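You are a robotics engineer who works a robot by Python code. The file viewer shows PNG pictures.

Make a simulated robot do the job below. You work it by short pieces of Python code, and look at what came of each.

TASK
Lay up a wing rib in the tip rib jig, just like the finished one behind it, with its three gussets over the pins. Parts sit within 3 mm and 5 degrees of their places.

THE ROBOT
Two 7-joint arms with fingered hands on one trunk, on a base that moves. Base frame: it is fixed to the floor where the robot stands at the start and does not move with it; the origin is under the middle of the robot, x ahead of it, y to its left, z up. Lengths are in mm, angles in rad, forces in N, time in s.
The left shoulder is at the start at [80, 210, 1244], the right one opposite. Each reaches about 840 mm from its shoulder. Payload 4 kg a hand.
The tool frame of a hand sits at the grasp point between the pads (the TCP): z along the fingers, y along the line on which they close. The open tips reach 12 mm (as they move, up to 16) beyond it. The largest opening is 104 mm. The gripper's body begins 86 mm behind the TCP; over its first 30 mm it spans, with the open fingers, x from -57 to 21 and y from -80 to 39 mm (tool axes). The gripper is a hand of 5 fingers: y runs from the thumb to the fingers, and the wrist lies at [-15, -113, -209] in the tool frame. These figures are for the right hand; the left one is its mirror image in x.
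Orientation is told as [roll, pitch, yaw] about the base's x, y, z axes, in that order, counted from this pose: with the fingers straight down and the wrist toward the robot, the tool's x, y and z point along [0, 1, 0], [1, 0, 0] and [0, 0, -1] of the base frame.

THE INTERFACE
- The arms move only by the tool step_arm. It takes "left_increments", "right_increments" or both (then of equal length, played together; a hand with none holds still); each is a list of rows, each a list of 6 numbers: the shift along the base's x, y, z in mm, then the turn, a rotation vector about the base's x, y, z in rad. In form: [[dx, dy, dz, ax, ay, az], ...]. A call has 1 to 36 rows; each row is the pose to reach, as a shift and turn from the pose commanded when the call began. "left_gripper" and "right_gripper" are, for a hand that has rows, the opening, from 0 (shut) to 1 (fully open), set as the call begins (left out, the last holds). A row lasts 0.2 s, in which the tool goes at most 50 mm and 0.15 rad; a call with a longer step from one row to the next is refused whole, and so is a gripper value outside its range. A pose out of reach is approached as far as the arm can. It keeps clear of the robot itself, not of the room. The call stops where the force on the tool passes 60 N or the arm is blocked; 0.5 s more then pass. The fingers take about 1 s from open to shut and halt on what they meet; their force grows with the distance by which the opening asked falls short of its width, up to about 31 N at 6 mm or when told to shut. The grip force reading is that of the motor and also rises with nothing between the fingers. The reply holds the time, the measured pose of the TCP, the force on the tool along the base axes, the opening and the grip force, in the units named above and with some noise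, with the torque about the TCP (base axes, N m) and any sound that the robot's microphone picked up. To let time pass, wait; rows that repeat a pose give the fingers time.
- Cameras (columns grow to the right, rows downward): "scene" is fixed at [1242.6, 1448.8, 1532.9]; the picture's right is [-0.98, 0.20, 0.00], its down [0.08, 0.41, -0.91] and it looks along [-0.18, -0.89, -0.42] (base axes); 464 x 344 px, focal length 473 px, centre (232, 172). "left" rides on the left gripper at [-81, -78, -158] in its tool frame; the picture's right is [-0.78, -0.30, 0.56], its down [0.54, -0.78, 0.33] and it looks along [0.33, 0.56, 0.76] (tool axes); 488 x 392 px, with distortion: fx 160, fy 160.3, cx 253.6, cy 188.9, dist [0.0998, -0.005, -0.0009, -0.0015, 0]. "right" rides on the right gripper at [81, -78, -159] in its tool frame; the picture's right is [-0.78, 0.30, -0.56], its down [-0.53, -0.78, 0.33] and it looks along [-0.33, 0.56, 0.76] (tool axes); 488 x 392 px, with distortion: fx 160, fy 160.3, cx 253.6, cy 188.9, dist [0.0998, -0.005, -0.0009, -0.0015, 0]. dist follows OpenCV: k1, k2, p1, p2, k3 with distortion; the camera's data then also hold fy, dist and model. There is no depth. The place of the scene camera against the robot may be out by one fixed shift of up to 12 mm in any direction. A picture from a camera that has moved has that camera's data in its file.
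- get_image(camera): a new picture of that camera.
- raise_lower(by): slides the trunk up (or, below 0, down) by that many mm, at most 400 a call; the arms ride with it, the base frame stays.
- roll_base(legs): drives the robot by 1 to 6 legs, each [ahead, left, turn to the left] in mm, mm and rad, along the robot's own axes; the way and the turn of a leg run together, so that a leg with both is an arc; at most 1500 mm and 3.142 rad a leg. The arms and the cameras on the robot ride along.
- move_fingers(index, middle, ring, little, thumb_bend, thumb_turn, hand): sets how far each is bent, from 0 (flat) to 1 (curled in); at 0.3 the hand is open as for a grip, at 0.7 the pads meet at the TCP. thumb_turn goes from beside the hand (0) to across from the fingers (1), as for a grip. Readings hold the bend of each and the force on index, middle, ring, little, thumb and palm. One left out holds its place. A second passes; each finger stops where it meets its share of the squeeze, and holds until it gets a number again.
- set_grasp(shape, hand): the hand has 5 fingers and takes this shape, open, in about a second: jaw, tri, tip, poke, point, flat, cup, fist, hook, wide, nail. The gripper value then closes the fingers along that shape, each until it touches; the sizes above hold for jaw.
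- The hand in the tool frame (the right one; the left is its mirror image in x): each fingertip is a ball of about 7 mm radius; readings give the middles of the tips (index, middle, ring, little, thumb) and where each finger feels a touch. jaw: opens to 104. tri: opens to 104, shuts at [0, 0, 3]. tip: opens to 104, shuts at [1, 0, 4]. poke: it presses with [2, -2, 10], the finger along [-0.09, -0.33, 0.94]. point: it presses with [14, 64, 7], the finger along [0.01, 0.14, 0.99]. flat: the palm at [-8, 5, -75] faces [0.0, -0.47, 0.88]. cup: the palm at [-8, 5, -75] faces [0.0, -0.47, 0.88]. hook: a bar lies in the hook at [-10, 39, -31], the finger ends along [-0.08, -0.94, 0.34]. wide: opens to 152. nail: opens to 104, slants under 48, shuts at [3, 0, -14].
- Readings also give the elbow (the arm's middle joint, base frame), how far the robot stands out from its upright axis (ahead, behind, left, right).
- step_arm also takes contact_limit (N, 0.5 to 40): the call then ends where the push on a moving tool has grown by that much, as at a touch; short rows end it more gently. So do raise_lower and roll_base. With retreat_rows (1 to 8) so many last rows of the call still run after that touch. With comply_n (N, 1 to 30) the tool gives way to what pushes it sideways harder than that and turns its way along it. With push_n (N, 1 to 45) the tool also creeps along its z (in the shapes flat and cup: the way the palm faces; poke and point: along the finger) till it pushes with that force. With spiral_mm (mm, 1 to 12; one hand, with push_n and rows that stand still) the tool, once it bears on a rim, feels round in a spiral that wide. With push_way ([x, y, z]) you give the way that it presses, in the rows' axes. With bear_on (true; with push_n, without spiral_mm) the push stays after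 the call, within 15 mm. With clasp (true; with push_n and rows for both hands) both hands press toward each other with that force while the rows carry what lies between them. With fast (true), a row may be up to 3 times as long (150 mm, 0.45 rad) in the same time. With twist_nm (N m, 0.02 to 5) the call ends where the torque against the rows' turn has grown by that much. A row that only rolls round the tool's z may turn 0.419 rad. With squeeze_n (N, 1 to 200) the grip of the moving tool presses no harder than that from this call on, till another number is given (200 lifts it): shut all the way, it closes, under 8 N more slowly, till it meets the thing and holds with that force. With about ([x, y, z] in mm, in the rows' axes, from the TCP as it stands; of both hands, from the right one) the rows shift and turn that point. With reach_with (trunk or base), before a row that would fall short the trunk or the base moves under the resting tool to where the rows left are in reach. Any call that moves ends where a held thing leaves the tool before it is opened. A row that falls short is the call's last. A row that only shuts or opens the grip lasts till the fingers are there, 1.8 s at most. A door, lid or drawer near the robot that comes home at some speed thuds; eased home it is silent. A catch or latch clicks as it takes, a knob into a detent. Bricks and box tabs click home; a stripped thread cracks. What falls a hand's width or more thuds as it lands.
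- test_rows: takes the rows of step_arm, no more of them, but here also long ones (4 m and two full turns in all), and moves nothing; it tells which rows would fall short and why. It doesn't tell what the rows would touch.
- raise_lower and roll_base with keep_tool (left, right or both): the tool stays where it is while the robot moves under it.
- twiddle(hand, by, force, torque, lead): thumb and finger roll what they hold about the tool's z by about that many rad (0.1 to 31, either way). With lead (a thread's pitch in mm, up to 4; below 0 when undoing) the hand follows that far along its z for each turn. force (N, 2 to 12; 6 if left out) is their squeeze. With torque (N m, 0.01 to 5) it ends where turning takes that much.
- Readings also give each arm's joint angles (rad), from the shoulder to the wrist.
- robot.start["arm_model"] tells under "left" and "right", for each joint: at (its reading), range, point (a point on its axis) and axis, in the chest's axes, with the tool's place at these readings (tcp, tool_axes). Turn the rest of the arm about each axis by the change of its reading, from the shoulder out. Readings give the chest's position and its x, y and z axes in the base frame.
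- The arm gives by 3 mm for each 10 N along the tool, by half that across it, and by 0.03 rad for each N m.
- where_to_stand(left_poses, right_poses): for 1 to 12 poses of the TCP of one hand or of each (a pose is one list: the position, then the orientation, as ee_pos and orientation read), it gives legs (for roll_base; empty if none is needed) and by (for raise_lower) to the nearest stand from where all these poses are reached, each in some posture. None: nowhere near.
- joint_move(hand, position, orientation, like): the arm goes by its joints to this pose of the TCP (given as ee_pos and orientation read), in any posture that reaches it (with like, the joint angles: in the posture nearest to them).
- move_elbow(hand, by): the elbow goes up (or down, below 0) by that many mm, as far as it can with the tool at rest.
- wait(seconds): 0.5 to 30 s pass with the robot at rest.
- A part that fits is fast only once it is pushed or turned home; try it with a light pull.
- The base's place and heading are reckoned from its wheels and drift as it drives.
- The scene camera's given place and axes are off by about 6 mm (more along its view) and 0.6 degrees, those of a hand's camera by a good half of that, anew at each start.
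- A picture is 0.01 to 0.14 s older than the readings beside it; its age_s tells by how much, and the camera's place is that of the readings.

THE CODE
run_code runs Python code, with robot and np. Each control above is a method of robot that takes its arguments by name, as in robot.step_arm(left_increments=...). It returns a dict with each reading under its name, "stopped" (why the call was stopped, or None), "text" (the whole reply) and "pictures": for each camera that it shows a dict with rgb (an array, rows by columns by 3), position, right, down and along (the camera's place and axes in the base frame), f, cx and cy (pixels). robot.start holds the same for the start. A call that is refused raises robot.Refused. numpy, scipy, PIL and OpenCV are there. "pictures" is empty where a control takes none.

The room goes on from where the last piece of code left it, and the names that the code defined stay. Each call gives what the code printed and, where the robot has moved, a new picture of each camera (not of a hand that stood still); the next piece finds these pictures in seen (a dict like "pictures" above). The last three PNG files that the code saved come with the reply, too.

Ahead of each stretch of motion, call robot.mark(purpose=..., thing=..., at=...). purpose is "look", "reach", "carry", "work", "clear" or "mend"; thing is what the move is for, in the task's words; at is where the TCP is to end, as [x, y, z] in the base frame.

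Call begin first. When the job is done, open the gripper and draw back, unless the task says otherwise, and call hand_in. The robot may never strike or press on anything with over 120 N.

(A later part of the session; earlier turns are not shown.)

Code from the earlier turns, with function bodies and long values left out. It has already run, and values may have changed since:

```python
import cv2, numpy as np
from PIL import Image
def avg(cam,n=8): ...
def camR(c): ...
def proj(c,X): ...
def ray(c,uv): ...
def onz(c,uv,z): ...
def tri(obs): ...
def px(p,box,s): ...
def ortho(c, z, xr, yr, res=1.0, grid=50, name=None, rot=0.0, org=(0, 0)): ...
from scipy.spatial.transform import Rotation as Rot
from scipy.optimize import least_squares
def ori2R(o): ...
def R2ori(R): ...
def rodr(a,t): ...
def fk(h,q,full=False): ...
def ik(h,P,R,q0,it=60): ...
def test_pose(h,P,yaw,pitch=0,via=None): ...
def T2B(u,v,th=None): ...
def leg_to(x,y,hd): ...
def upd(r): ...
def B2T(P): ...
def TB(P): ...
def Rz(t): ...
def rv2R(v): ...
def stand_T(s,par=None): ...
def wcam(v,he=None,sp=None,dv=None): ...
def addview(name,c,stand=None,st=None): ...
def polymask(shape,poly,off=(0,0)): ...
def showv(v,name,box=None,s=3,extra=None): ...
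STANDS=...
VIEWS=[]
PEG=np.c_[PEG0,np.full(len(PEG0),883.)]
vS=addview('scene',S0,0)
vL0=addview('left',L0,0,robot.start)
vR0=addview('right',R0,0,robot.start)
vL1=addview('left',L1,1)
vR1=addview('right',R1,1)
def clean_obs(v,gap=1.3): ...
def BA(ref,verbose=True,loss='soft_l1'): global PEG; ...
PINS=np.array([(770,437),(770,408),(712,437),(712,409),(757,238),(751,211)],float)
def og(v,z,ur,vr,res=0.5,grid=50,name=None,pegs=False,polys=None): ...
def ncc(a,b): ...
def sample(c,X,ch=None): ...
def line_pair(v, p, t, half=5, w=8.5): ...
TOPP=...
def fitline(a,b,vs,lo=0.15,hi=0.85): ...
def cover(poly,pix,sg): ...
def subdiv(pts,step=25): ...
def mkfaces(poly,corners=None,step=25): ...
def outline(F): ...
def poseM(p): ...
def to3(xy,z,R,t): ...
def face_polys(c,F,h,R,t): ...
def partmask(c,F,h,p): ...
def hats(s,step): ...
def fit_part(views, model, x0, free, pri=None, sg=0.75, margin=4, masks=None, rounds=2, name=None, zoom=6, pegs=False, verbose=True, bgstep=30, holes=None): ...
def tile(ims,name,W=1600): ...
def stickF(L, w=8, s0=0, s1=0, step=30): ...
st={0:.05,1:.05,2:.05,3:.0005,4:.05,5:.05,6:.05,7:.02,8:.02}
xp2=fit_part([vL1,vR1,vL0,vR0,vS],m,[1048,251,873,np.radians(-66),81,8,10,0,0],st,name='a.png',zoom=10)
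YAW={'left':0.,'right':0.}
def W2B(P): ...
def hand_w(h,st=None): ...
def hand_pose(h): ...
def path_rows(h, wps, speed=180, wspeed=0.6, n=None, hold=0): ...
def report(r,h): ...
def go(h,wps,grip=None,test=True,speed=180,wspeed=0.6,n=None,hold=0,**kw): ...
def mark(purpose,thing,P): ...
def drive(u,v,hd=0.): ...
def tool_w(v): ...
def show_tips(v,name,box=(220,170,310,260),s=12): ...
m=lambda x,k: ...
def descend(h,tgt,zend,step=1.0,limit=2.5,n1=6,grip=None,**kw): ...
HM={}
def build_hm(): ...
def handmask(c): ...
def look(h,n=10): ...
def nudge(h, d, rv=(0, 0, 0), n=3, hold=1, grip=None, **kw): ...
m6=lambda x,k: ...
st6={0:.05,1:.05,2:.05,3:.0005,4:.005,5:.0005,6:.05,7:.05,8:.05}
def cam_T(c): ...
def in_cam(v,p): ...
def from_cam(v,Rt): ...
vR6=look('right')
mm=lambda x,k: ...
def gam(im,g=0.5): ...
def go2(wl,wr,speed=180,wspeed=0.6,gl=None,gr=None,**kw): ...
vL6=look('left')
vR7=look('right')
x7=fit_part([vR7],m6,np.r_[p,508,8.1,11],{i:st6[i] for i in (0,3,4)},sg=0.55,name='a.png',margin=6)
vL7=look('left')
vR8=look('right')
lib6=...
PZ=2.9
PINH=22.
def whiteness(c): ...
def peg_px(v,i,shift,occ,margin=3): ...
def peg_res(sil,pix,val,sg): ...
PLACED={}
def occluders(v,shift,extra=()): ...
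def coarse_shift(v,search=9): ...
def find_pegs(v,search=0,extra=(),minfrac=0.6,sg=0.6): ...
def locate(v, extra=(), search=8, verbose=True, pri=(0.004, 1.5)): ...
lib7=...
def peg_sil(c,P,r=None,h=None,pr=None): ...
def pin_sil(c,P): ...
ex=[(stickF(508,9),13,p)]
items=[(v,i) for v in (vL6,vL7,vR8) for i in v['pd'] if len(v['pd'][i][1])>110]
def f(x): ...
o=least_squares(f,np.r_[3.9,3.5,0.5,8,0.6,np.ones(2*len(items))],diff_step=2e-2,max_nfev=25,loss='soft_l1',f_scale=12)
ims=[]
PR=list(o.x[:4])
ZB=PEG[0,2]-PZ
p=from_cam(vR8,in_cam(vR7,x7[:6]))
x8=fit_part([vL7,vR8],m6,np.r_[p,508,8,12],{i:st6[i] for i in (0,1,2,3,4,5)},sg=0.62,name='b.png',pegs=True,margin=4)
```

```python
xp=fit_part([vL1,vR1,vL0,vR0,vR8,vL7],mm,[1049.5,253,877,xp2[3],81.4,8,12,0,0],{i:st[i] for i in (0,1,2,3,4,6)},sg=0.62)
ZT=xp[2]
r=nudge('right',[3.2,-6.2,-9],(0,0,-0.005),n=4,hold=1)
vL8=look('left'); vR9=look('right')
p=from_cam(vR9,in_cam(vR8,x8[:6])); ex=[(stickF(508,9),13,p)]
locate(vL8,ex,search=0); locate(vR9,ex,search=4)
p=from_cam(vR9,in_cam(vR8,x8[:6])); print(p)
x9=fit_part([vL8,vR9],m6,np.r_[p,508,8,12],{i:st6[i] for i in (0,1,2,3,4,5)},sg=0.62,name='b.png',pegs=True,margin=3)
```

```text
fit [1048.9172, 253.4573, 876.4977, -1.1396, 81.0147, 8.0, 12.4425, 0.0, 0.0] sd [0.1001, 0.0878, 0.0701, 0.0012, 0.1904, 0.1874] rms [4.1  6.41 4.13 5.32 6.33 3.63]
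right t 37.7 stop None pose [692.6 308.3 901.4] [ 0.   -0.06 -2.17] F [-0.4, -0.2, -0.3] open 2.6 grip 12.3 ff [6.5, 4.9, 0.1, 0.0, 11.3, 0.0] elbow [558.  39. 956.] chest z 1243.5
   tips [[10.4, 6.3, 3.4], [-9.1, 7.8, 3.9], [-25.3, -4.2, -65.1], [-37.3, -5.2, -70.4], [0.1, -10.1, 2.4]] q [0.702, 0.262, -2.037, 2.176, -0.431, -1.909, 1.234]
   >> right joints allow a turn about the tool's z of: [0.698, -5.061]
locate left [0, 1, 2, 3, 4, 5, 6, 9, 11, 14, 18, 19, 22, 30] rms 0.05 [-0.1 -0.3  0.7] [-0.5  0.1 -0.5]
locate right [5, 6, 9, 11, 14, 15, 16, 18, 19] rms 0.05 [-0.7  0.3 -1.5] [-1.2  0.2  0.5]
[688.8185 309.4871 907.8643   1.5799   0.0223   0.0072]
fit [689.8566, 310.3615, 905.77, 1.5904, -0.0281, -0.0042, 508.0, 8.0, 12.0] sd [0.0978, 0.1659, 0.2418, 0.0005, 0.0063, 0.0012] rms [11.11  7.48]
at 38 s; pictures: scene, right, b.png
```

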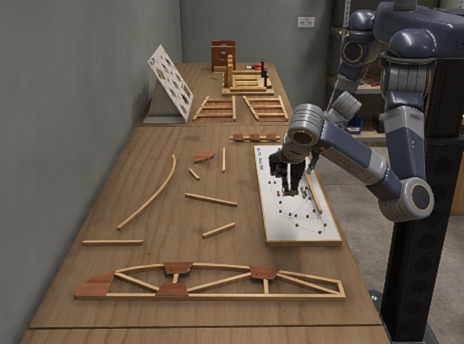

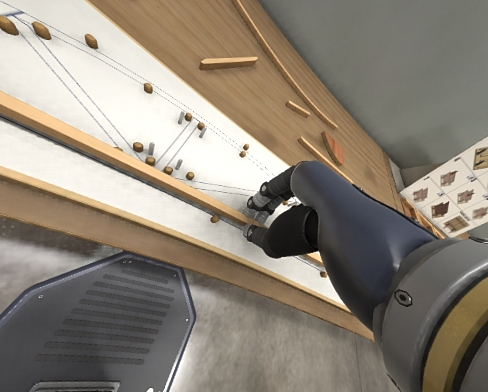

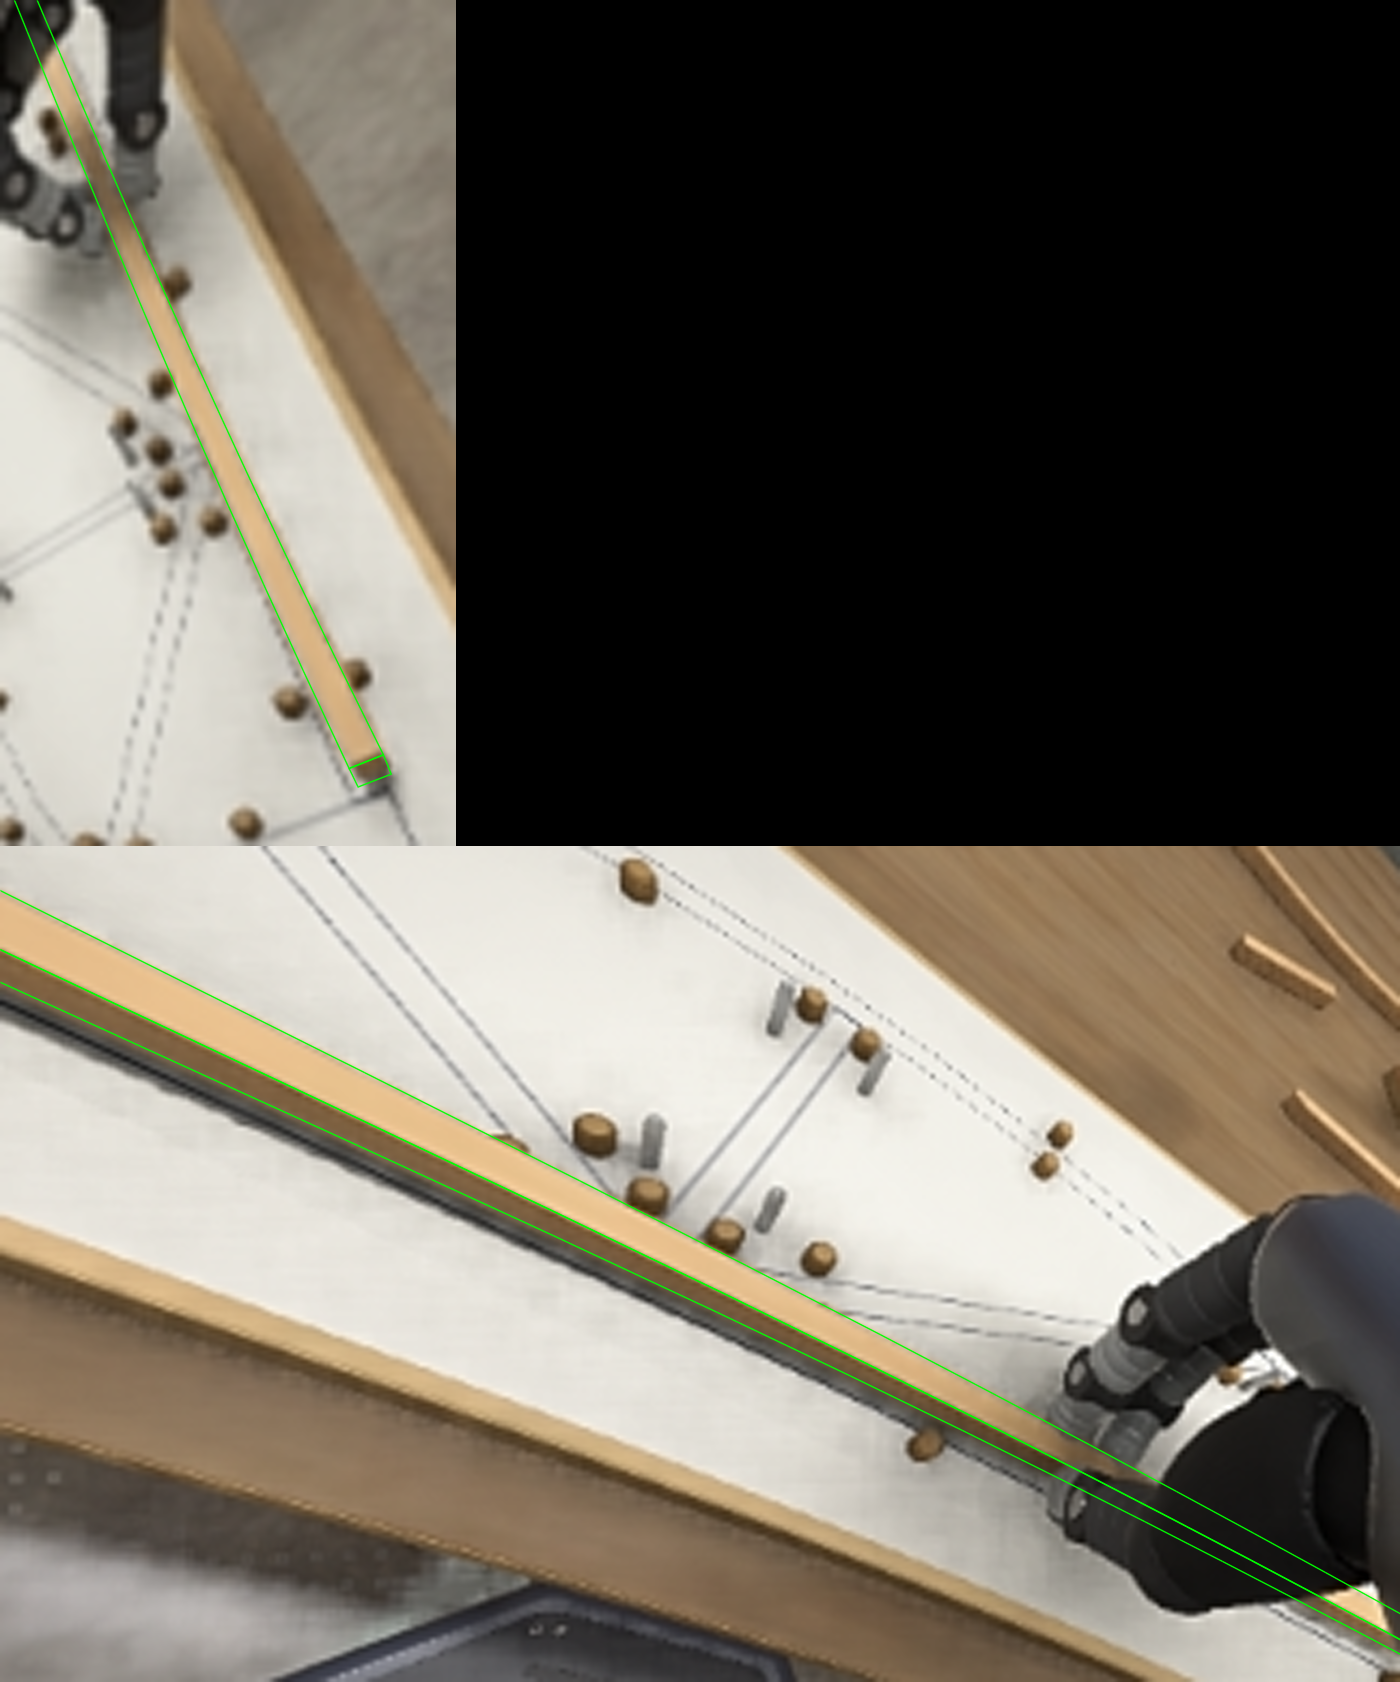

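```python
def measure(h,vprev,xprev,F,hh=12,other=True,free=(0,1,2,3,4,5),name='b.png',pri=None,search=4,zoom=6,holes=None):
    o='left' if h=='right' else 'right'
    v=look(h); g=in_cam(vprev,xprev[:6]); p=from_cam(v,g)
    locate(v,[(F,hh+1,p)],search=search); p=from_cam(v,g); vs=[v]
    if other:
        w=look(o); locate(w,[(F,hh+1,p)],search=search); vs.append(w)
    print('pred',np.round(p,4))
    x=fit_part(vs,lambda x,k:(F,hh,x),p,{i:st6[i] for i in free},sg=0.62,name=name,pegs=True,margin=3,pri=pri(p) if pri else None,zoom=zoom,holes=holes)
    return v,x
FB=stickF(507.4)
r=nudge('right',[-0.8,-0.8,0],(0,0,-0.015),n=2,hold=1)
vR10,x10=measure('right',vR9,x9,FB)
```

```text
right t 38.4 stop None pose [691.8 309.3 901.8] [-0.17 -0.06 -3.02] F [0.5, 0.3, -0.3] open 2.6 grip 12.3 ff [6.4, 4.9, 0.1, 0.0, 11.3, 0.0] elbow [558.  36. 956.] chest z 1243.5
   tips [[10.4, 6.3, 3.4], [-9.1, 7.8, 3.9], [-25.3, -4.2, -65.1], [-37.3, -5.2, -70.4], [0.1, -10.1, 2.4]] q [0.696, 0.25, -2.032, 2.173, -0.445, -1.92, 1.236]
   >> right joints allow a turn about the tool's z of: [0.698, -5.061]
locate right [5, 6, 9, 11, 14, 15, 16, 18, 19] rms 0.05 [0.4 0.2 0.6] [-0.5 -0.   0. ]
locate left [0, 1, 2, 3, 4, 5, 6, 8, 9, 11, 14, 18, 19, 20, 22, 30] rms 0.05 [-0.6 -1.6  0.8] [-0.7  0.2 -0.6]
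pred [688.8705 309.9692 905.8217   1.5745  -0.0276  -0.0015]
fit [687.1811, 309.3959, 909.5501, 1.5688, 0.0076, 0.0118] sd [0.0785, 0.1363, 0.2038, 0.0004, 0.0034, 0.0011] rms [7.46 9.93]
at 38 s; pictures: scene, b.png
```

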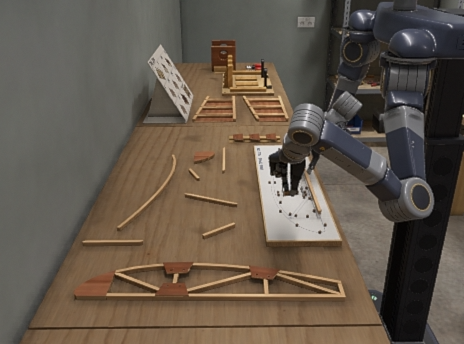

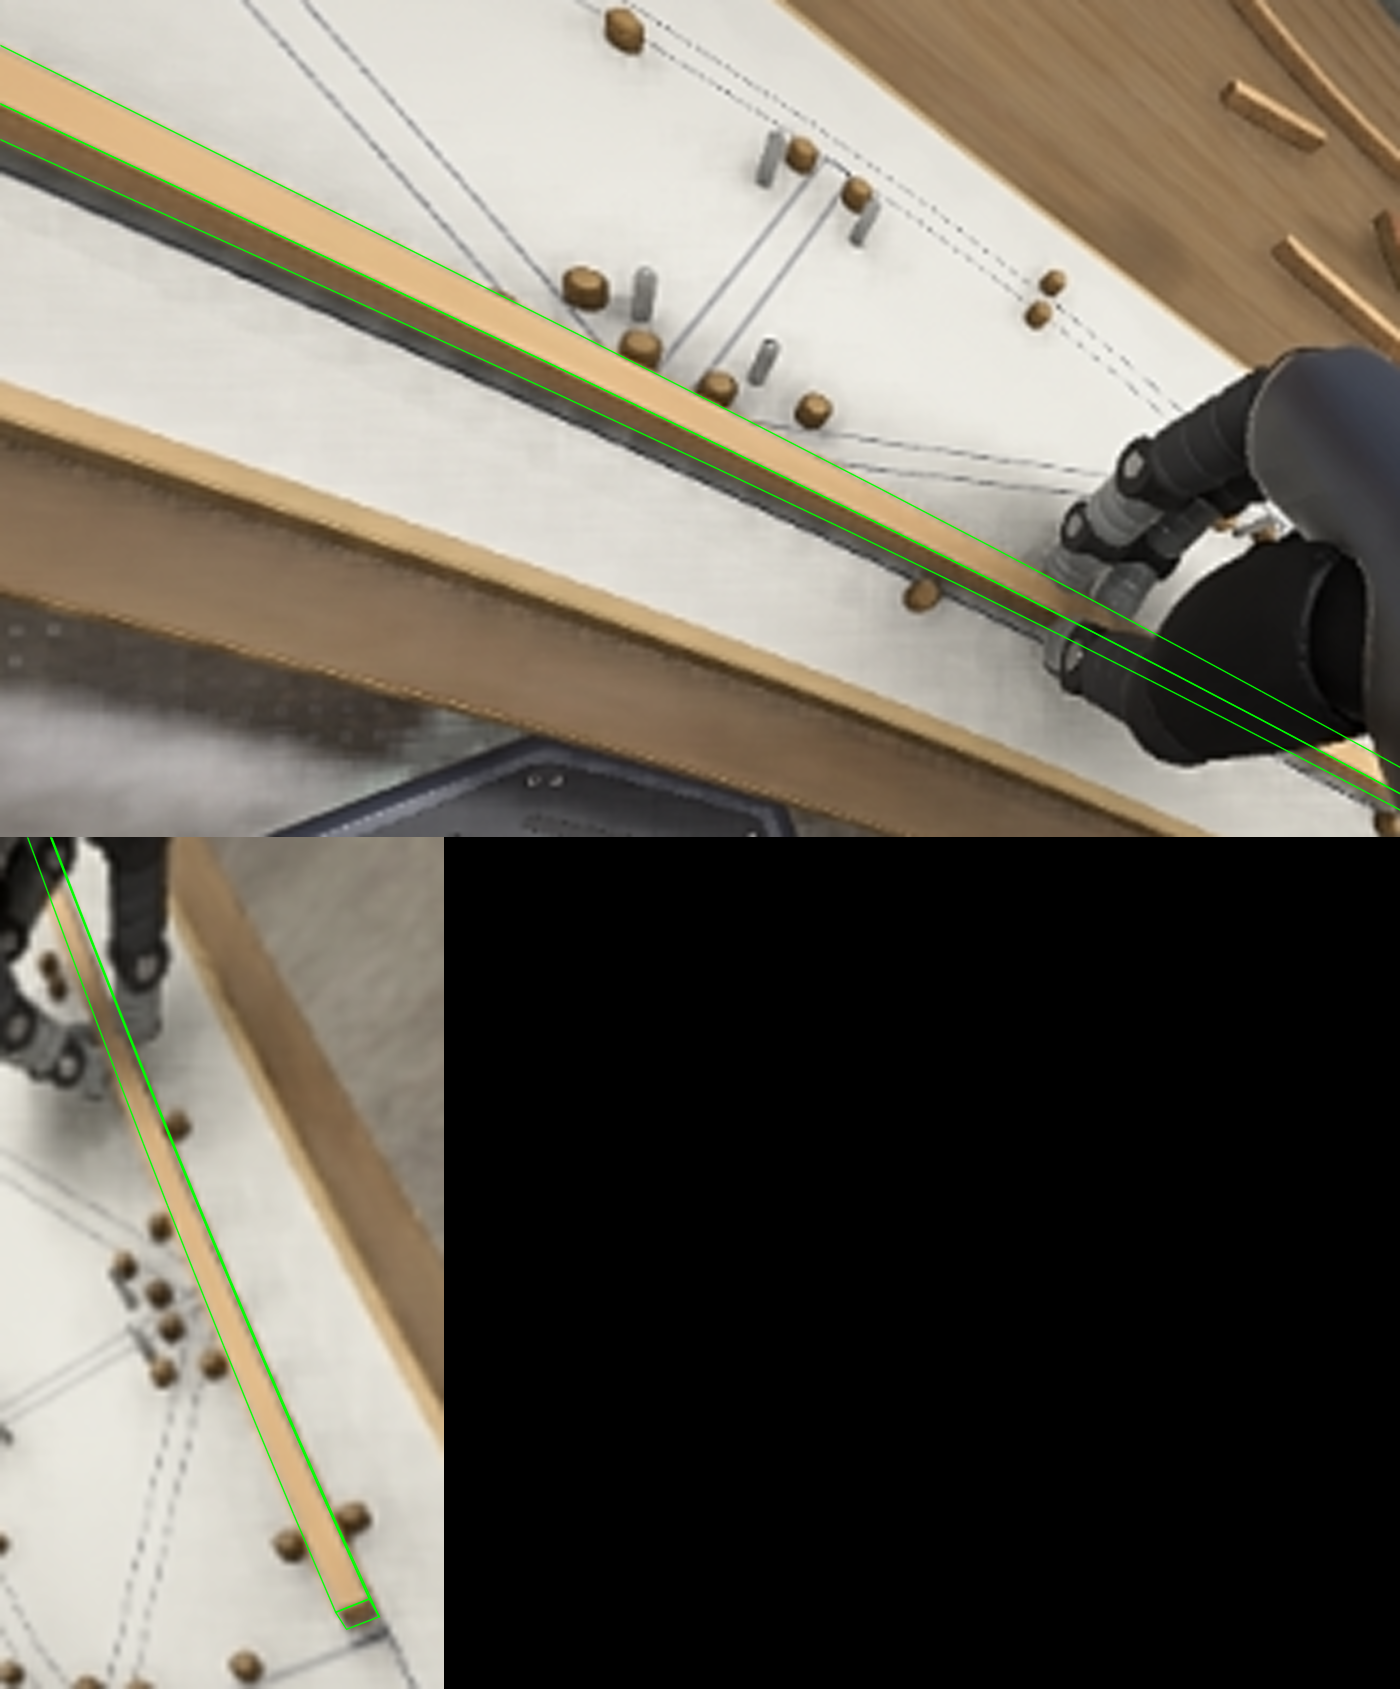

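```python
vL9=VIEWS[-1]
def edges_u(v,z,vs,u0):
    c=wcam(v); a=whiteness(c); out=[]
    for vv in vs:
        us=np.arange(u0-14,u0+14,0.1); X=np.dstack(np.meshgrid(us,np.arange(vv-4,vv+4.1,1),indexing='ij')+(np.full((len(us),9),z),)) if False else np.stack([*np.meshgrid(us,np.arange(vv-4,vv+4.1,1),indexing='ij'),np.full((len(us),9),z)],-1)
        uv=proj(c,X).astype(np.float32)
        w=c['f32'][...,0]-c['f32'][...,2]
        g=cv2.remap(w,uv[...,0],uv[...,1],cv2.INTER_CUBIC).mean(1); th=(g.max()+np.percentile(g,10))/2+ 0.0
        k=np.nonzero(g>th)[0]; out.append((vv,round(us[k[0]],1),round(us[k[-1]],1),round((us[k[0]]+us[k[-1]])/2,2)))
    return out
print(wcam(vL9)['position'],wcam(vR10)['position'])
print(edges_u(vL9,906.5,[550,505,480,415,370,325,215],688))
for v in (vR6,vR7,vR8,vR9,vR10):
    p=from_cam(v,in_cam(vR8,[684.09+1.9,310.8,913.4,1.5704,0.03,0.005]))
    x=fit_part([v],lambda x,k:(FB,12,x),p,{i:st6[i] for i in (0,3,4)},sg=0.62,verbose=False,pegs=v in VIEWS[-6:] if False else True,margin=4)
    print(np.round(x,4),np.round(x-p,4))
a=og(vL9,906.5,(665,715),(180,580),0.25); b=og(vR10,906.5,(665,715),(180,580),0.25); Image.fromarray(np.vstack([a,b])).save('a.png')
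```

```text
[ 678.8147  682.1891 1149.8588] [ 618.8664  396.8616 1062.3204]
[(550, np.float64(683.4), np.float64(691.5), np.float64(687.45)), (505, np.float64(683.8), np.float64(691.8), np.float64(687.8)), (480, np.float64(683.8), np.float64(692.2), np.float64(688.0)), (415, np.float64(684.1), np.float64(693.1), np.float64(688.6)), (370, np.float64(683.2), np.float64(692.6), np.float64(687.9)), (325, np.float64(684.5), np.float64(692.6), np.float64(688.55)), (215, np.float64(685.0), np.float64(694.0), np.float64(689.5))]
[1241.4913  190.3434  939.4371    1.6147    0.039     0.0091] [0.5473 0.     0.     0.0112 0.0085 0.    ]
[975.8146 152.9307 948.1236   1.5668   0.0866   0.0048] [ 0.2034  0.      0.     -0.0034  0.057   0.    ]
[686.4973 310.8    913.4      1.5809  -0.3878   0.005 ] [ 0.5073  0.      0.      0.0105 -0.4178  0.    ]
[689.6934 304.5482 905.3597   1.5843  -0.3801   0.0051] [ 0.4774  0.      0.      0.0141 -0.41    0.    ]
[688.9571 304.1658 905.4273   1.5704  -0.0501   0.0078] [ 0.8202  0.      0.      0.0162 -0.0804  0.    ]
at 38 s; pictures: a.png
```

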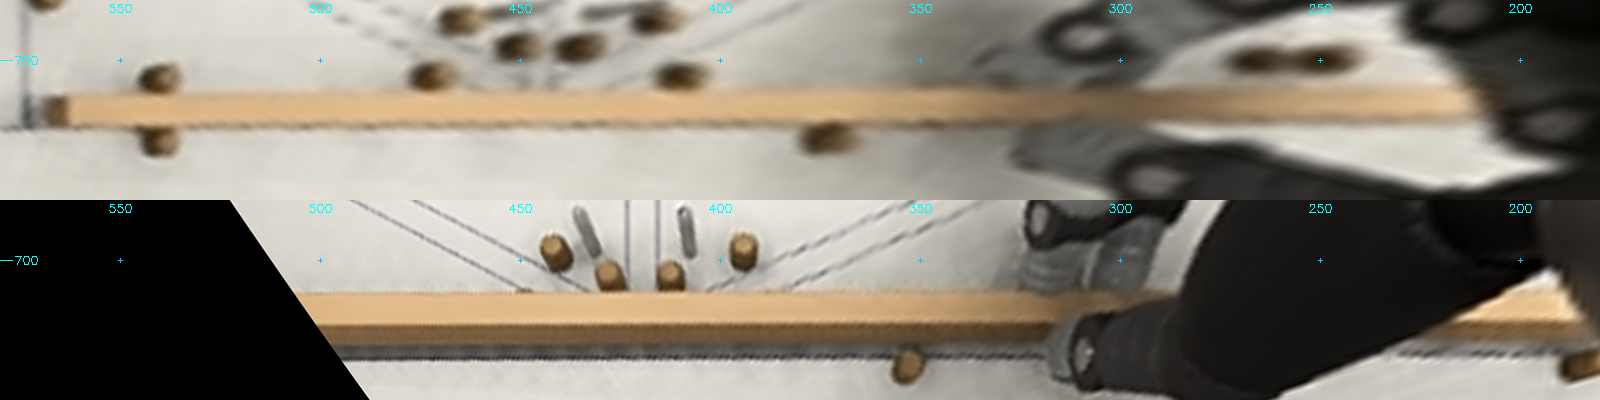

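```python
def lower(h,dz,d=(0,0),step=1.0,limit=3,rv=(0,0,0),**kw):
    Rs,_=stand_T(len(STANDS)-1); n=int(np.ceil(dz/step)); rows=[]
    for k in range(1,n+1):
        f=min(1,k/2); rows.append(np.r_[Rs.T@np.array([d[0]*f,d[1]*f,-dz*k/n]),Rs.T@np.array(rv,float)*f].tolist())
    r=upd(robot.step_arm(**{h+'_increments':rows},contact_limit=limit,**kw)); report(r,h); print(r.get(h+'_touch'),r[h+'_ft_torque']); return r
r=lower('right',16,(0.3,0))
vR11=look('right'); vL10=look('left')
ex=[(FB,13,[688.9,309.3,ZB+12.5,1.575])]
locate(vR11,ex,search=4); locate(vL10,ex,search=0)
a=og(vL10,ZB+12,(665,715),(180,580),0.25); b=og(vR11,ZB+12,(665,715),(180,580),0.25); Image.fromarray(np.vstack([a,b])).save('a.png')
print(edges_u(vL10,ZB+12,[550,505,480,415,370,325,215],688))
print(wcam(vR11)['position']-wcam(vR10)['position'])
```

```text
right t 41.6 stop stopped in row 14 (right hand): the force on the tool changed by as much as was asked; the commanded pose now lies on the row's line, as far along as the tool got pose [691.  307.9 891.1] [-0.11 -0.06 -3.02] F [-0.1, 0.0, 0.6] open 2.8 grip 11.8 ff [6.1, 5.3, 0.1, 0.0, 11.5, 0.0] elbow [565.  27. 958.] chest z 1243.4
   tips [[10.3, 6.0, 4.2], [-9.1, 7.8, 3.9], [-25.3, -4.2, -65.1], [-37.3, -5.2, -70.4], [0.8, -11.0, 3.3]] q [0.723, 0.293, -2.08, 2.154, -0.408, -1.895, 1.295]
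   >> right joints allow a turn about the tool's z of: [0.873, -1.745]
   >> stopped in row 14 (right hand): the force on the tool changed by as much as was asked; the commanded pose now lies on the row's line, as far along as the tool got
[[9.4, 2.4, 4.3], [-9.2, 2.8, 2.7], None, None, [0.5, -5.7, 2.5]] [0.01, 0.01, -0.01]
locate right [6, 9, 11, 12, 13, 14, 15, 16, 18, 19, 20] rms 0.07 [ 0.5 -0.3 -1.5] [-2.2  0.5 -0.2]
locate left [0, 1, 2, 3, 4, 5, 6, 8, 9, 11, 14, 18, 19, 22, 30] rms 0.05 [-0.2 -0.9  0.8] [-0.6  0.2 -0.4]
[(550, np.float64(684.6), np.float64(692.4), np.float64(688.5)), (505, np.float64(684.6), np.float64(692.6), np.float64(688.6)), (480, np.float64(684.7), np.float64(692.8), np.float64(688.75)), (415, np.float64(684.9), np.float64(692.9), np.float64(688.9)), (370, np.float64(685.0), np.float64(693.2), np.float64(689.1)), (325, np.float64(685.0), np.float64(693.6), np.float64(689.3)), (215, np.float64(685.3), np.float64(694.1), np.float64(689.7))]
[  0.8633  -1.0181 -10.8081]
at 42 s; pictures: scene, right, a.png
```

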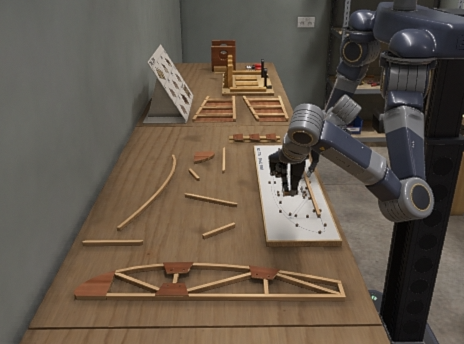

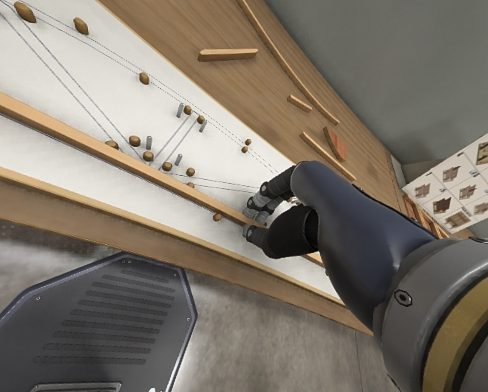

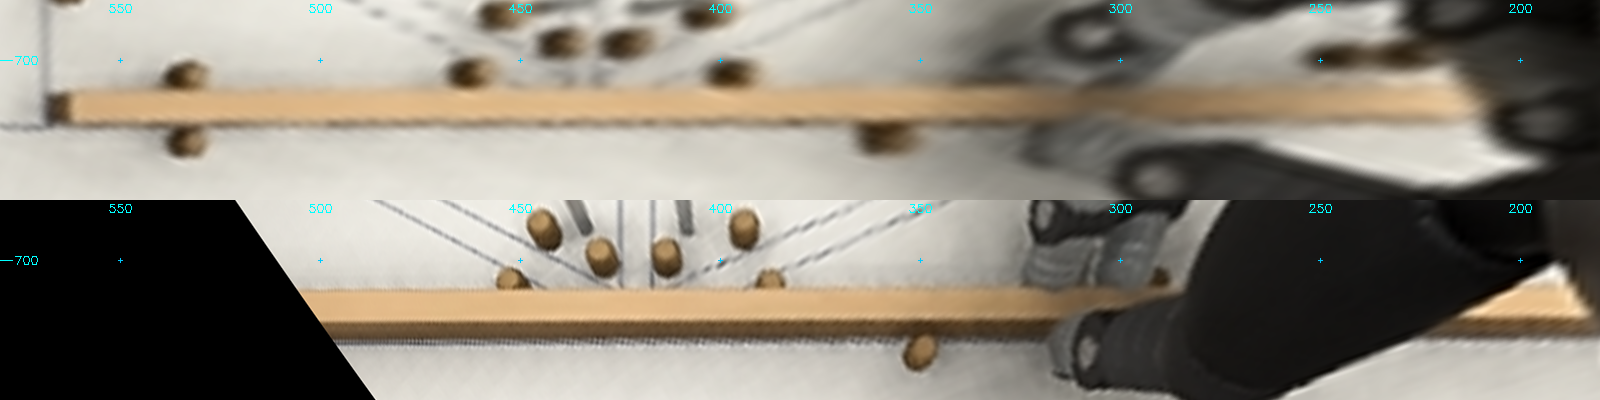

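```python
pts=[]
top0=TOPP.copy(); top0[-1]+=2.8
for vv in np.arange(62,560,8.):
    for v in (vL1,vR1,vL6,vR8):
        q=line_pair(v,(np.polyval(top0,vv-1),vv),(np.polyval(np.polyder(top0),vv),1),half=4)
        if q is not None and 7.6<q[1]<9.2: pts.append([*q[0],q[1]])
pts=np.array(pts); print(len(pts),pts[:,2].mean(),pts[:,1].min(),pts[:,1].max())
# add peg-derived points
pp=[]
for i,sgn in ((6,1),(9,-1),(18,1),(19,-1),(29,-1),(30,1),(31,-1),(37,1)):
    s=np.polyval(np.polyder(top0),PEG[i,1]); n=np.array([1,-s])/np.hypot(1,s); pp.append(PEG[i,:2]-sgn*8.4*n)
A=np.vstack([pts[:,:2]]+[np.array(pp)]*4); TOPP=np.polyfit(A[:,1],A[:,0],5); e=np.polyval(TOPP,A[:,1])-A[:,0]
k=np.abs(e)<0.6; TOPP=np.polyfit(A[k,1],A[k,0],5); print(e.std(),np.polyval(TOPP,[56,563]),np.round(np.polyval(TOPP,np.array(pp)[:,1])-np.array(pp)[:,0],2))
V0,V1=55.8,563.0
vv=np.linspace(V0,V1,41); uc=np.polyval(TOPP,vv); hw=4*np.hypot(1,np.polyval(np.polyder(TOPP),vv))
wgt=hw/hw.sum(); COM=np.array([(uc*wgt).sum(),(vv*wgt).sum()]); print('COM',COM)
# part frame: x along +v, y along -u, origin on the centre line at the grip
GV=312.; GU=np.polyval(TOPP,GV); print(GU,np.degrees(np.arctan(np.polyval(np.polyder(TOPP),GV))))
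lo=np.c_[vv-GV,-(uc+hw-GU)]; hi=np.c_[vv-GV,-(uc-hw-GU)]
FT=[lo,np.array([lo[-1],hi[-1]]),hi[::-1],np.array([hi[0],lo[0]])]
TGT={'top':np.array([GU,GV,ZB+12,np.pi/2]),'bot':np.array([688.9,309.3,ZB+12,1.575])}
mt=lambda x,k:(FT,12,x)
xtop=fit_part([vR7,vL6,vL1,vR1],mt,[1143,334,ZT,-np.pi/2-np.radians(13.5)],{i:st6[i] for i in (0,1,3)},sg=0.62,name='a.png',margin=6,rounds=3)
```

```text
120 8.420431387823317 86.0129886455588 541.7841899009487
0.2006660519694757 [735.5716 768.7456] [-0.17 -0.33 -0.04 -0.07  0.1   0.11  0.03  0.19]
COM [779.7324 308.9838]
794.1568962673102 6.217673538865263
fit [1147.6911, 359.1649, 876.4977, -1.7367] sd [0.05, 0.1948, 0.0003] rms [20.27  7.01 12.83 16.36]
at 42 s; pictures: none, as the robot has not moved
```

View /workdir/runs/start0/a.png

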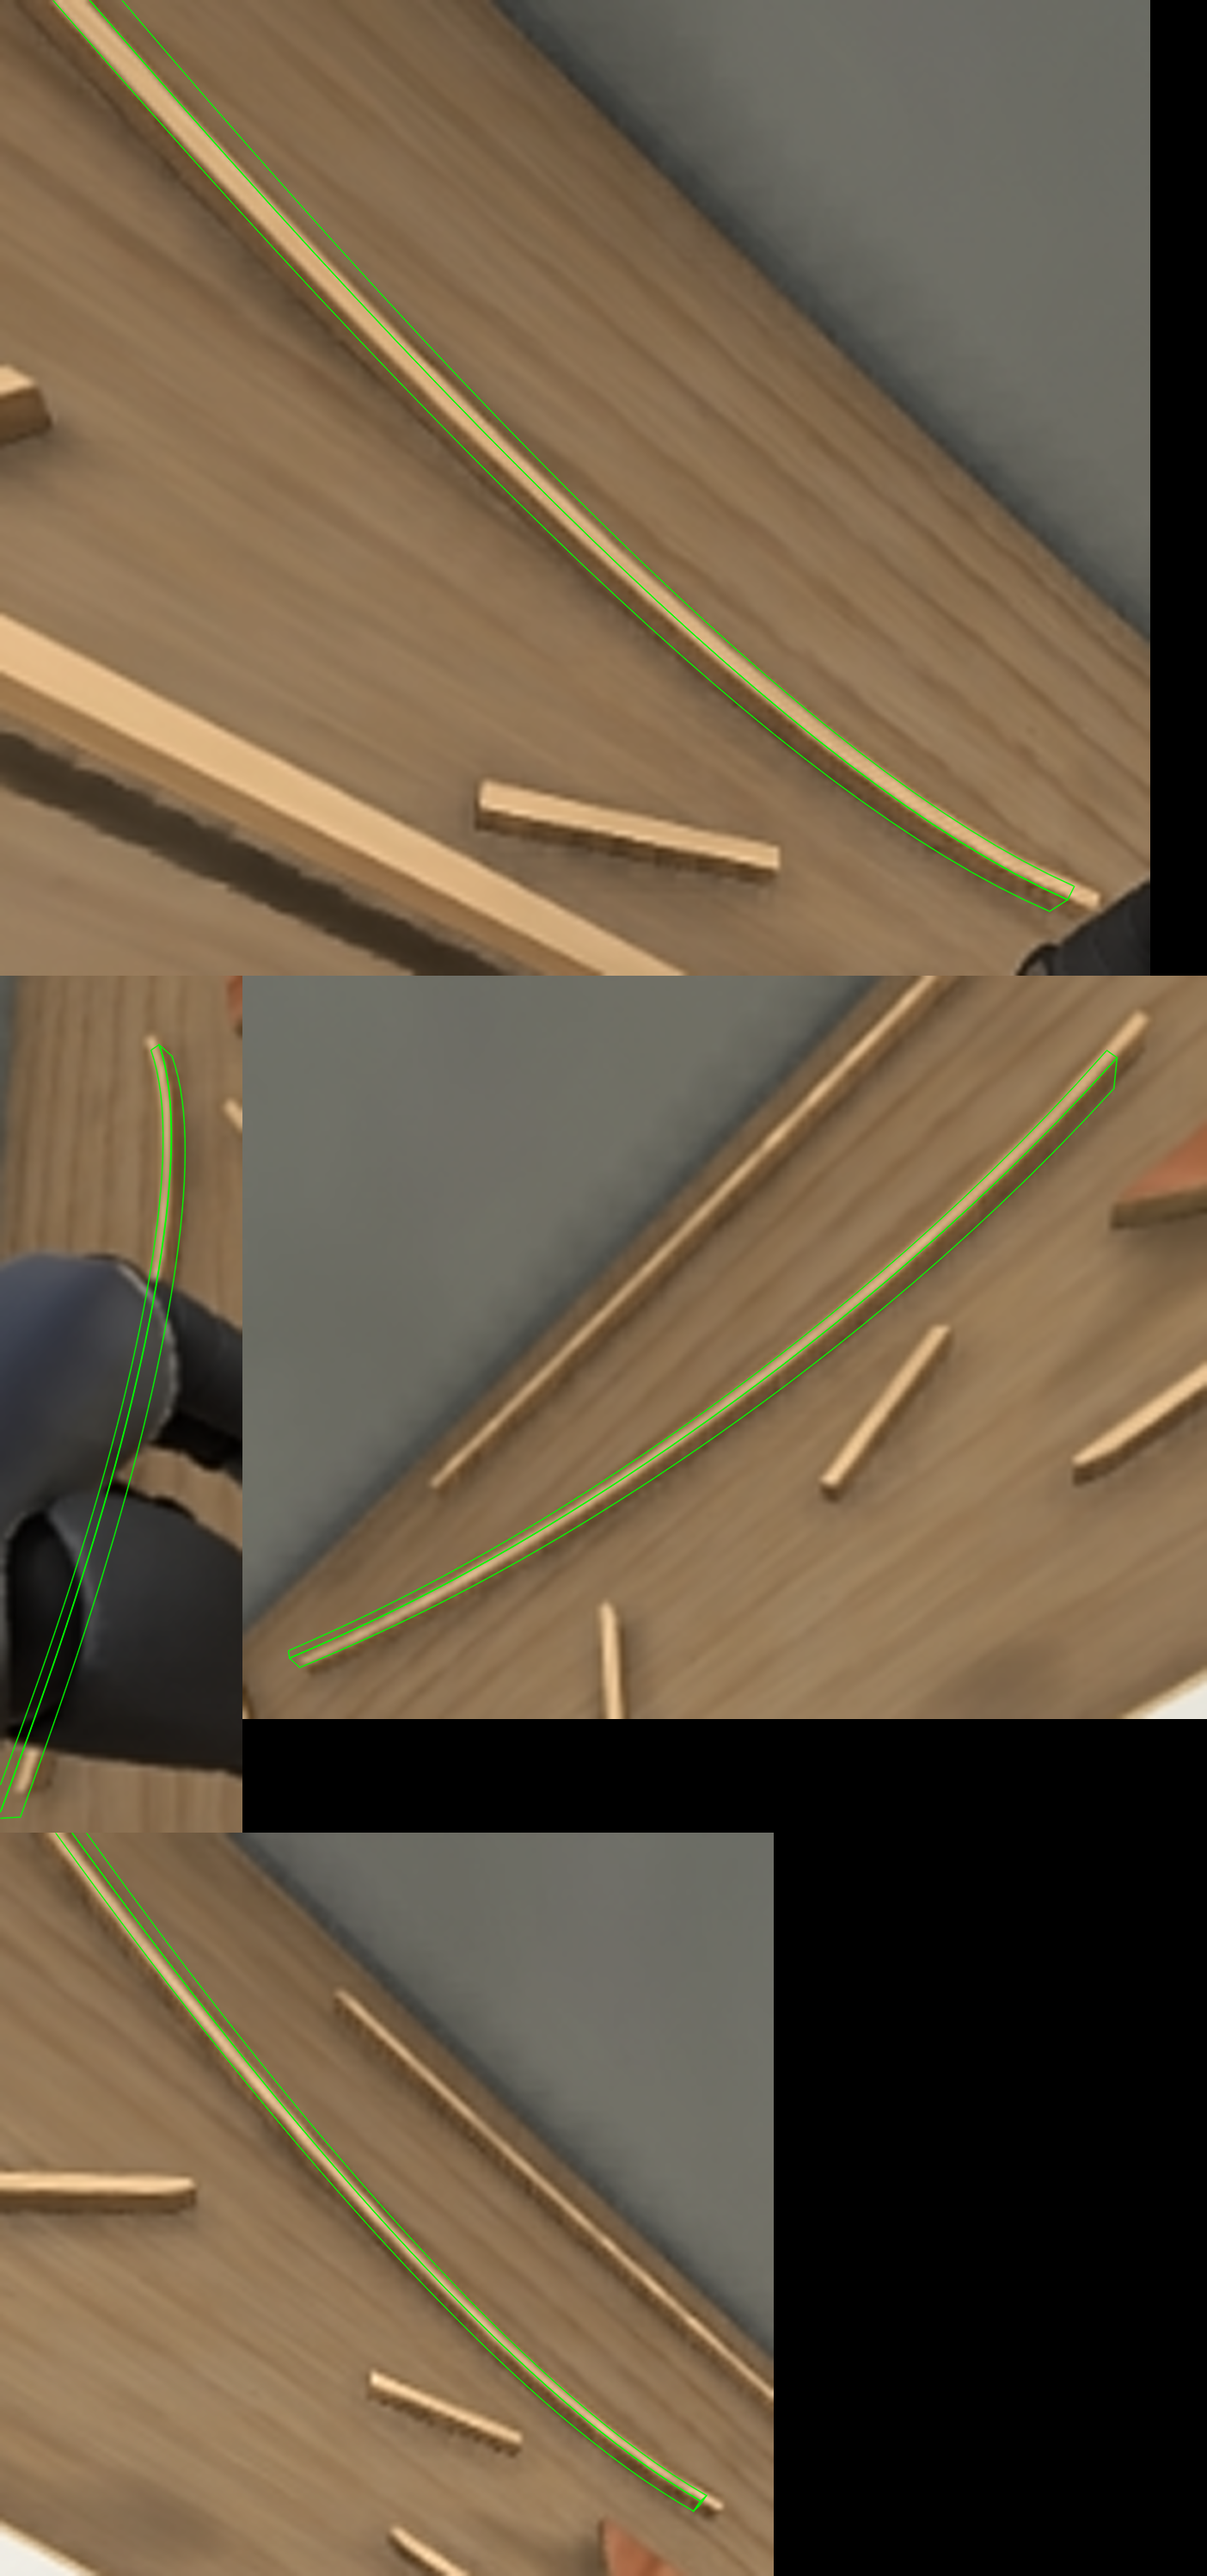

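```python
def init2(a_loc,b_loc,a_w,b_w,z):
    a_loc,b_loc,a_w,b_w=map(lambda q:np.array(q,float),(a_loc,b_loc,a_w,b_w))
    th=np.arctan2(*(b_w-a_w)[::-1])-np.arctan2(*(b_loc-a_loc)[::-1]); t=(a_w+b_w)/2-Rz(th)[:2,:2]@((a_loc+b_loc)/2)
    return [t[0],t[1],z,th]
p=init2((lo[0]+hi[0])/2,(lo[-1]+hi[-1])/2,(1229,594),(1138.5,91),ZT); print(p)
xtop=fit_part([vR7,vL6,vL1,vR1],mt,p,{i:st6[i] for i in (0,1,3)},sg=0.62,name='a.png',margin=3,zoom=4)
sl=np.arctan(np.polyval(np.polyder(TOPP),GV))
yaw_pick=xtop[3]-sl+np.pi/2; yaw_place=np.pi/2-sl+np.pi/2
print(np.degrees([yaw_pick,yaw_place]))
def test_path(h,wps):
    p0=hand_pose(h); Rs,_=stand_T(len(STANDS)-1); R0=ori2R(p0[3:]); rows=[]
    for q in wps:
        q=np.array(q,float); rows.append(np.r_[Rs.T@(q[:3]-p0[:3]),Rot.from_matrix(Rs.T@ori2R(q[3:])@R0.T@Rs).as_rotvec()].tolist())
    return robot.test_rows(**{h+'_increments':rows})['text']
A=[[700,308,950,0,0,-0.05],[xtop[0],xtop[1],930,0,0,yaw_pick],[xtop[0],xtop[1],873,0,0,yaw_pick],[1050,300,960,0,0,yaw_pick]]
for sg_ in (1,-1):
    ye=yaw_place if sg_>0 else yaw_place-2*np.pi
    B=[[1050-(1050-GU)*k,300+(GV-300)*k,960,0,0,yaw_pick+(ye-yaw_pick)*k] for k in np.linspace(0,1,9)[1:]]+[[GU,GV,891,0,0,ye]]
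    print(sg_,test_path('right',A+B))
```

```text
[np.float64(1141.6938554559079), np.float64(344.6381238287928), np.float64(876.4976906753496), np.float64(-1.6833740166950777)]
fit [1139.2772, 345.5185, 876.4977, -1.6836] sd [0.0307, 0.1427, 0.0002] rms [6.07 5.04 5.01 5.71]
[-12.6787 173.7823]
1 every row is in reach
right fingertips at the last pose, as now bent (base frame): [[833.0, 140.0, 887.0], [837.0, 159.0, 887.0], [853.0, 171.0, 957.0], [857.0, 182.0, 961.0], [852.0, 144.0, 888.0]]
-1 right hand would fall short: row 12, 13 (row 12: the arm would meet the robot's body; short by 1.0 mm and 0.262 rad; another posture of the arm reaches the last pose; with reach_with the robot looks for a place from which the rows are in reach)
right fingertips at the last pose, as now bent (base frame): [[833.0, 140.0, 887.0], [837.0, 159.0, 887.0], [853.0, 171.0, 957.0], [857.0, 182.0, 961.0], [852.0, 144.0, 888.0]]
at 42 s; pictures: scene, a.png
```

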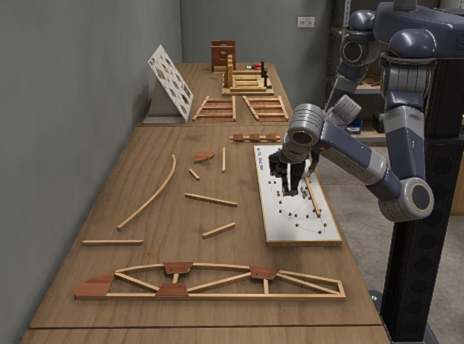

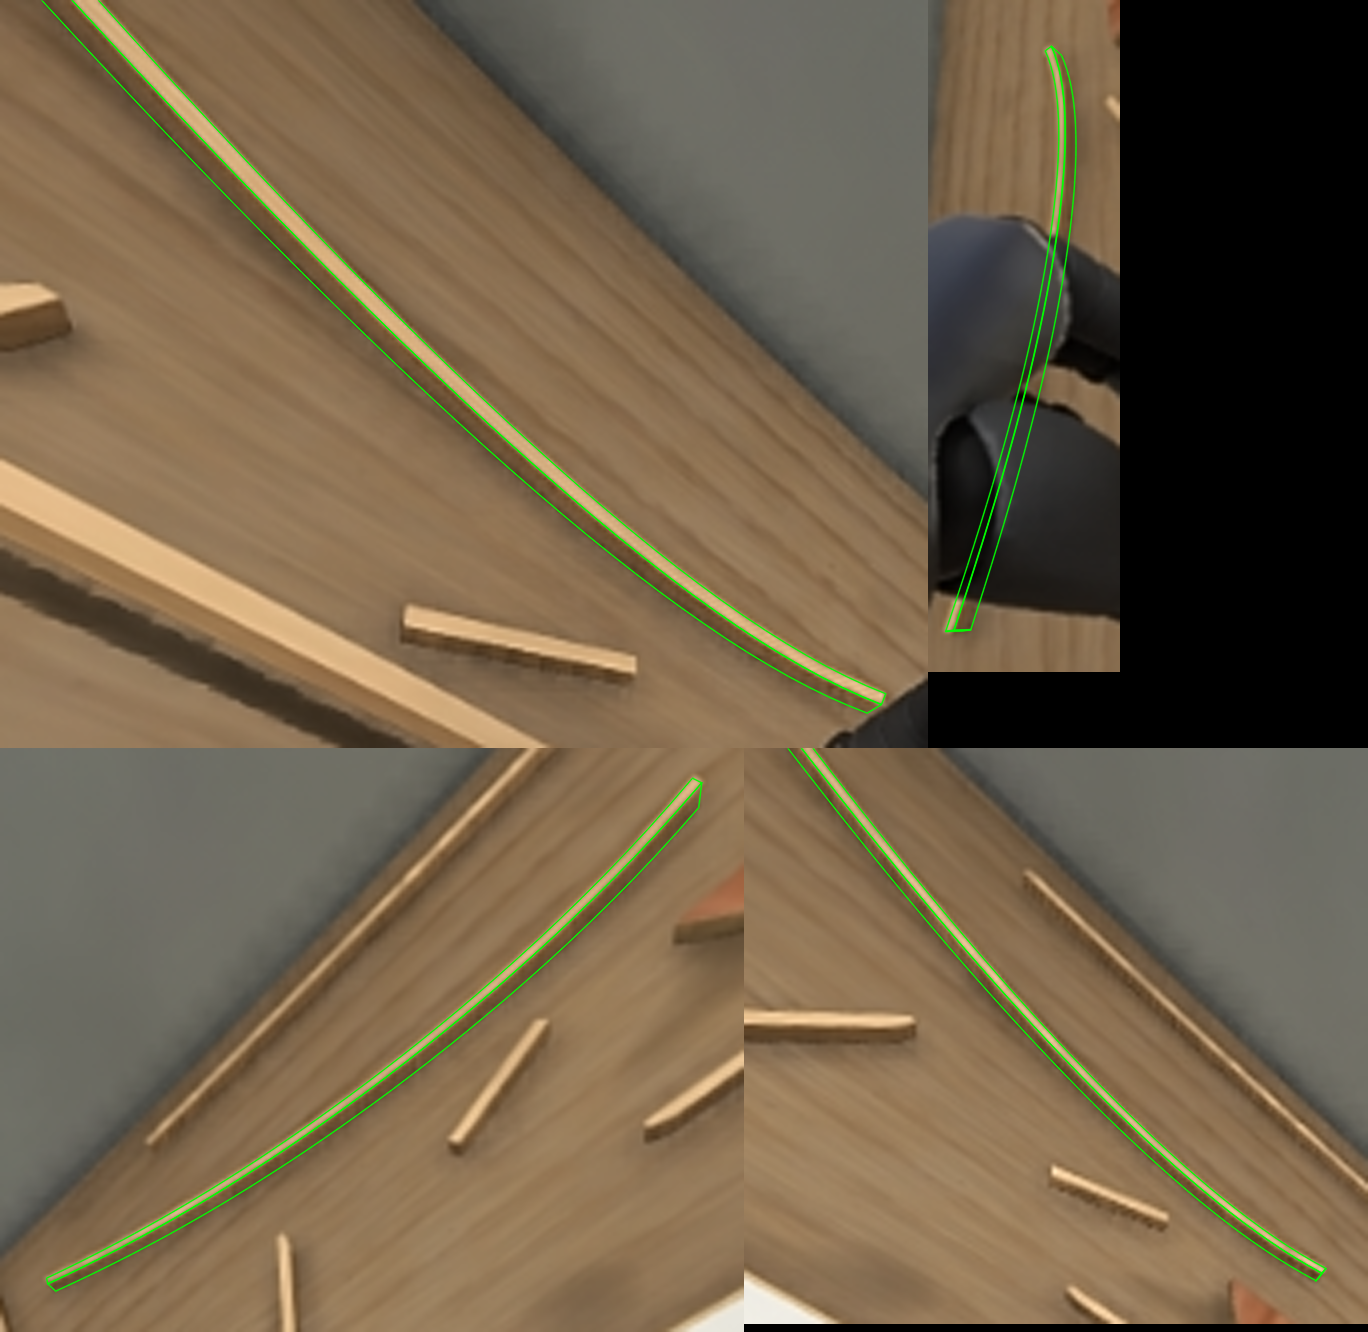

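```python
def release(h,wps,grip=0.17,speed=160,wait=2,**kw):
    rows,end=path_rows(h,wps,speed,**kw); rows=[[0.]*6]*wait+rows
    t=robot.test_rows(**{h+'_increments':rows})['text']
    if not t.startswith('every'): print('NOT MOVED',t); return
    r=upd(robot.step_arm(**{h+'_increments':rows,h+'_gripper':grip})); YAW[h]=end[5]; report(r,h); return r
PLACED['bot']=(FB,12,TGT['bot'])
p=hand_pose('right'); mark('clear','bottom cap strip',[850,320,975])
r=release('right',[p+[0,0,22,0,0,0],[850,320,975,0,0,-0.12]],grip=0.19)
mark('reach','top cap strip',[xtop[0],xtop[1],874])
r=drive(465,325)
vL11=look('left'); find_pegs(vL11,8); BA(1); ZB=PEG[0,2]-PZ
a=og(vL11,ZB+12,(660,760),(20,640),0.4,pegs=True,name='a.png')
```

```text
right t 45.0 stop None pose [849.6 320.3 976. ] [-0.23  0.17 -6.69] F [-0.4, -0.2, 0.2] open 18.7 grip 0.1 ff [0.0, 0.0, 0.0, 0.0, 0.0, 0.0] elbow [ 492.  298. 1014.] chest z 1243.0
   tips [[8.1, 16.5, 4.8], [-8.9, 16.8, 4.7], [-25.0, -6.7, -56.2], [-35.3, -9.1, -62.1], [-0.2, -18.1, 2.2]] q [1.599, -0.723, -2.063, 1.901, -0.908, -1.51, 0.202]
   >> right joints allow a turn about the tool's z of: [1.571, -1.047]
drive None at [465.7 321.9   0. ] 0.008199999999999985
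peg z 886.6 +-2.3
left rot mrad [-0.4 -6.8 -0.6] t [ 2.9 -2.6  2.8] sd [2.2 1.9 2.6] [1.5 1.3 1.7]
right rot mrad [3.4 4.  4.5] t [-0.4 -5.2 -2. ] sd [2.7 2.1 2.6] [1.6 1.5 1.8]
scene rot mrad [3.1 2.1 5.5] t [ 0.8  2.9 -2.7] sd [1.6 3.1 3.5] [4.7 3.2 5.1]
stand 0 [ 1.0424 -0.2029  0.0036] [1.5841 2.2732 0.0027]
stand 1 [-0. -0. -0.] [0.01 0.01 0.  ]
stand 2 [ 0. -0. -0.] [15.   15.    0.02]
stand 3 [-1.2296 -0.3086 -0.0059] [1.3843 1.5091 0.0022]
stand 4 [-0.7738  0.187  -0.0064] [1.9595 2.0632 0.0036]
0 scene 19 rms 0.06 max 0.17 [0. 0. 0.] [0. 0. 0.]
1 left 25 rms 0.06 max 0.15 [ 0.  -0.3  0.3] [-0.1  0.1  0.4]
2 right 22 rms 0.06 max 0.18 [-1.3  0.7 -0.8] [ 0.1 -0.1  0.2]
3 left 22 rms 0.07 max 0.23 [ 0.6 -0.8 -1. ] [-0.1 -0.1  0. ]
4 right 23 rms 0.06 max 0.12 [-0.9 -0.3  1.3] [-0.  -0.  -0.3]
14 left 28 rms 0.05 max 0.14 [-0.2  0.3  0.3] [ 0.4 -0.7  0.4]
16 left 18 rms 0.04 max 0.09 [0.1 0.  0.4] [-0.1  0.1 -0.2]
17 right 10 rms 0.04 max 0.07 [ 0.8 -0.9 -0.9] [1.2 0.3 0.2]
19 left 14 rms 0.04 max 0.08 [0.2 0.1 0.4] [-0.1 -0.  -0.1]
20 right 9 rms 0.03 max 0.06 [-0.4 -0.3 -0.9] [-0.2 -0.   0.3]
21 right 9 rms 0.03 max 0.07 [ 0.3 -0.2  0.8] [ 0.4 -0.1  0.1]
22 left 16 rms 0.03 max 0.08 [-0.2 -0.6  0.5] [-0.2  0.1 -0.2]
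23 right 11 rms 0.04 max 0.09 [ 0.9 -0.  -0.6] [-1.2  0.3 -0.2]
24 left 15 rms 0.04 max 0.08 [ 0.  -0.1  0.6] [-0.2  0.1 -0. ]
25 left 20 rms 0.05 max 0.09 [ 0.4 -1.  -0.2] [-0.   0.  -0.6]
at 47 s; pictures: scene, right, left, a.png
```

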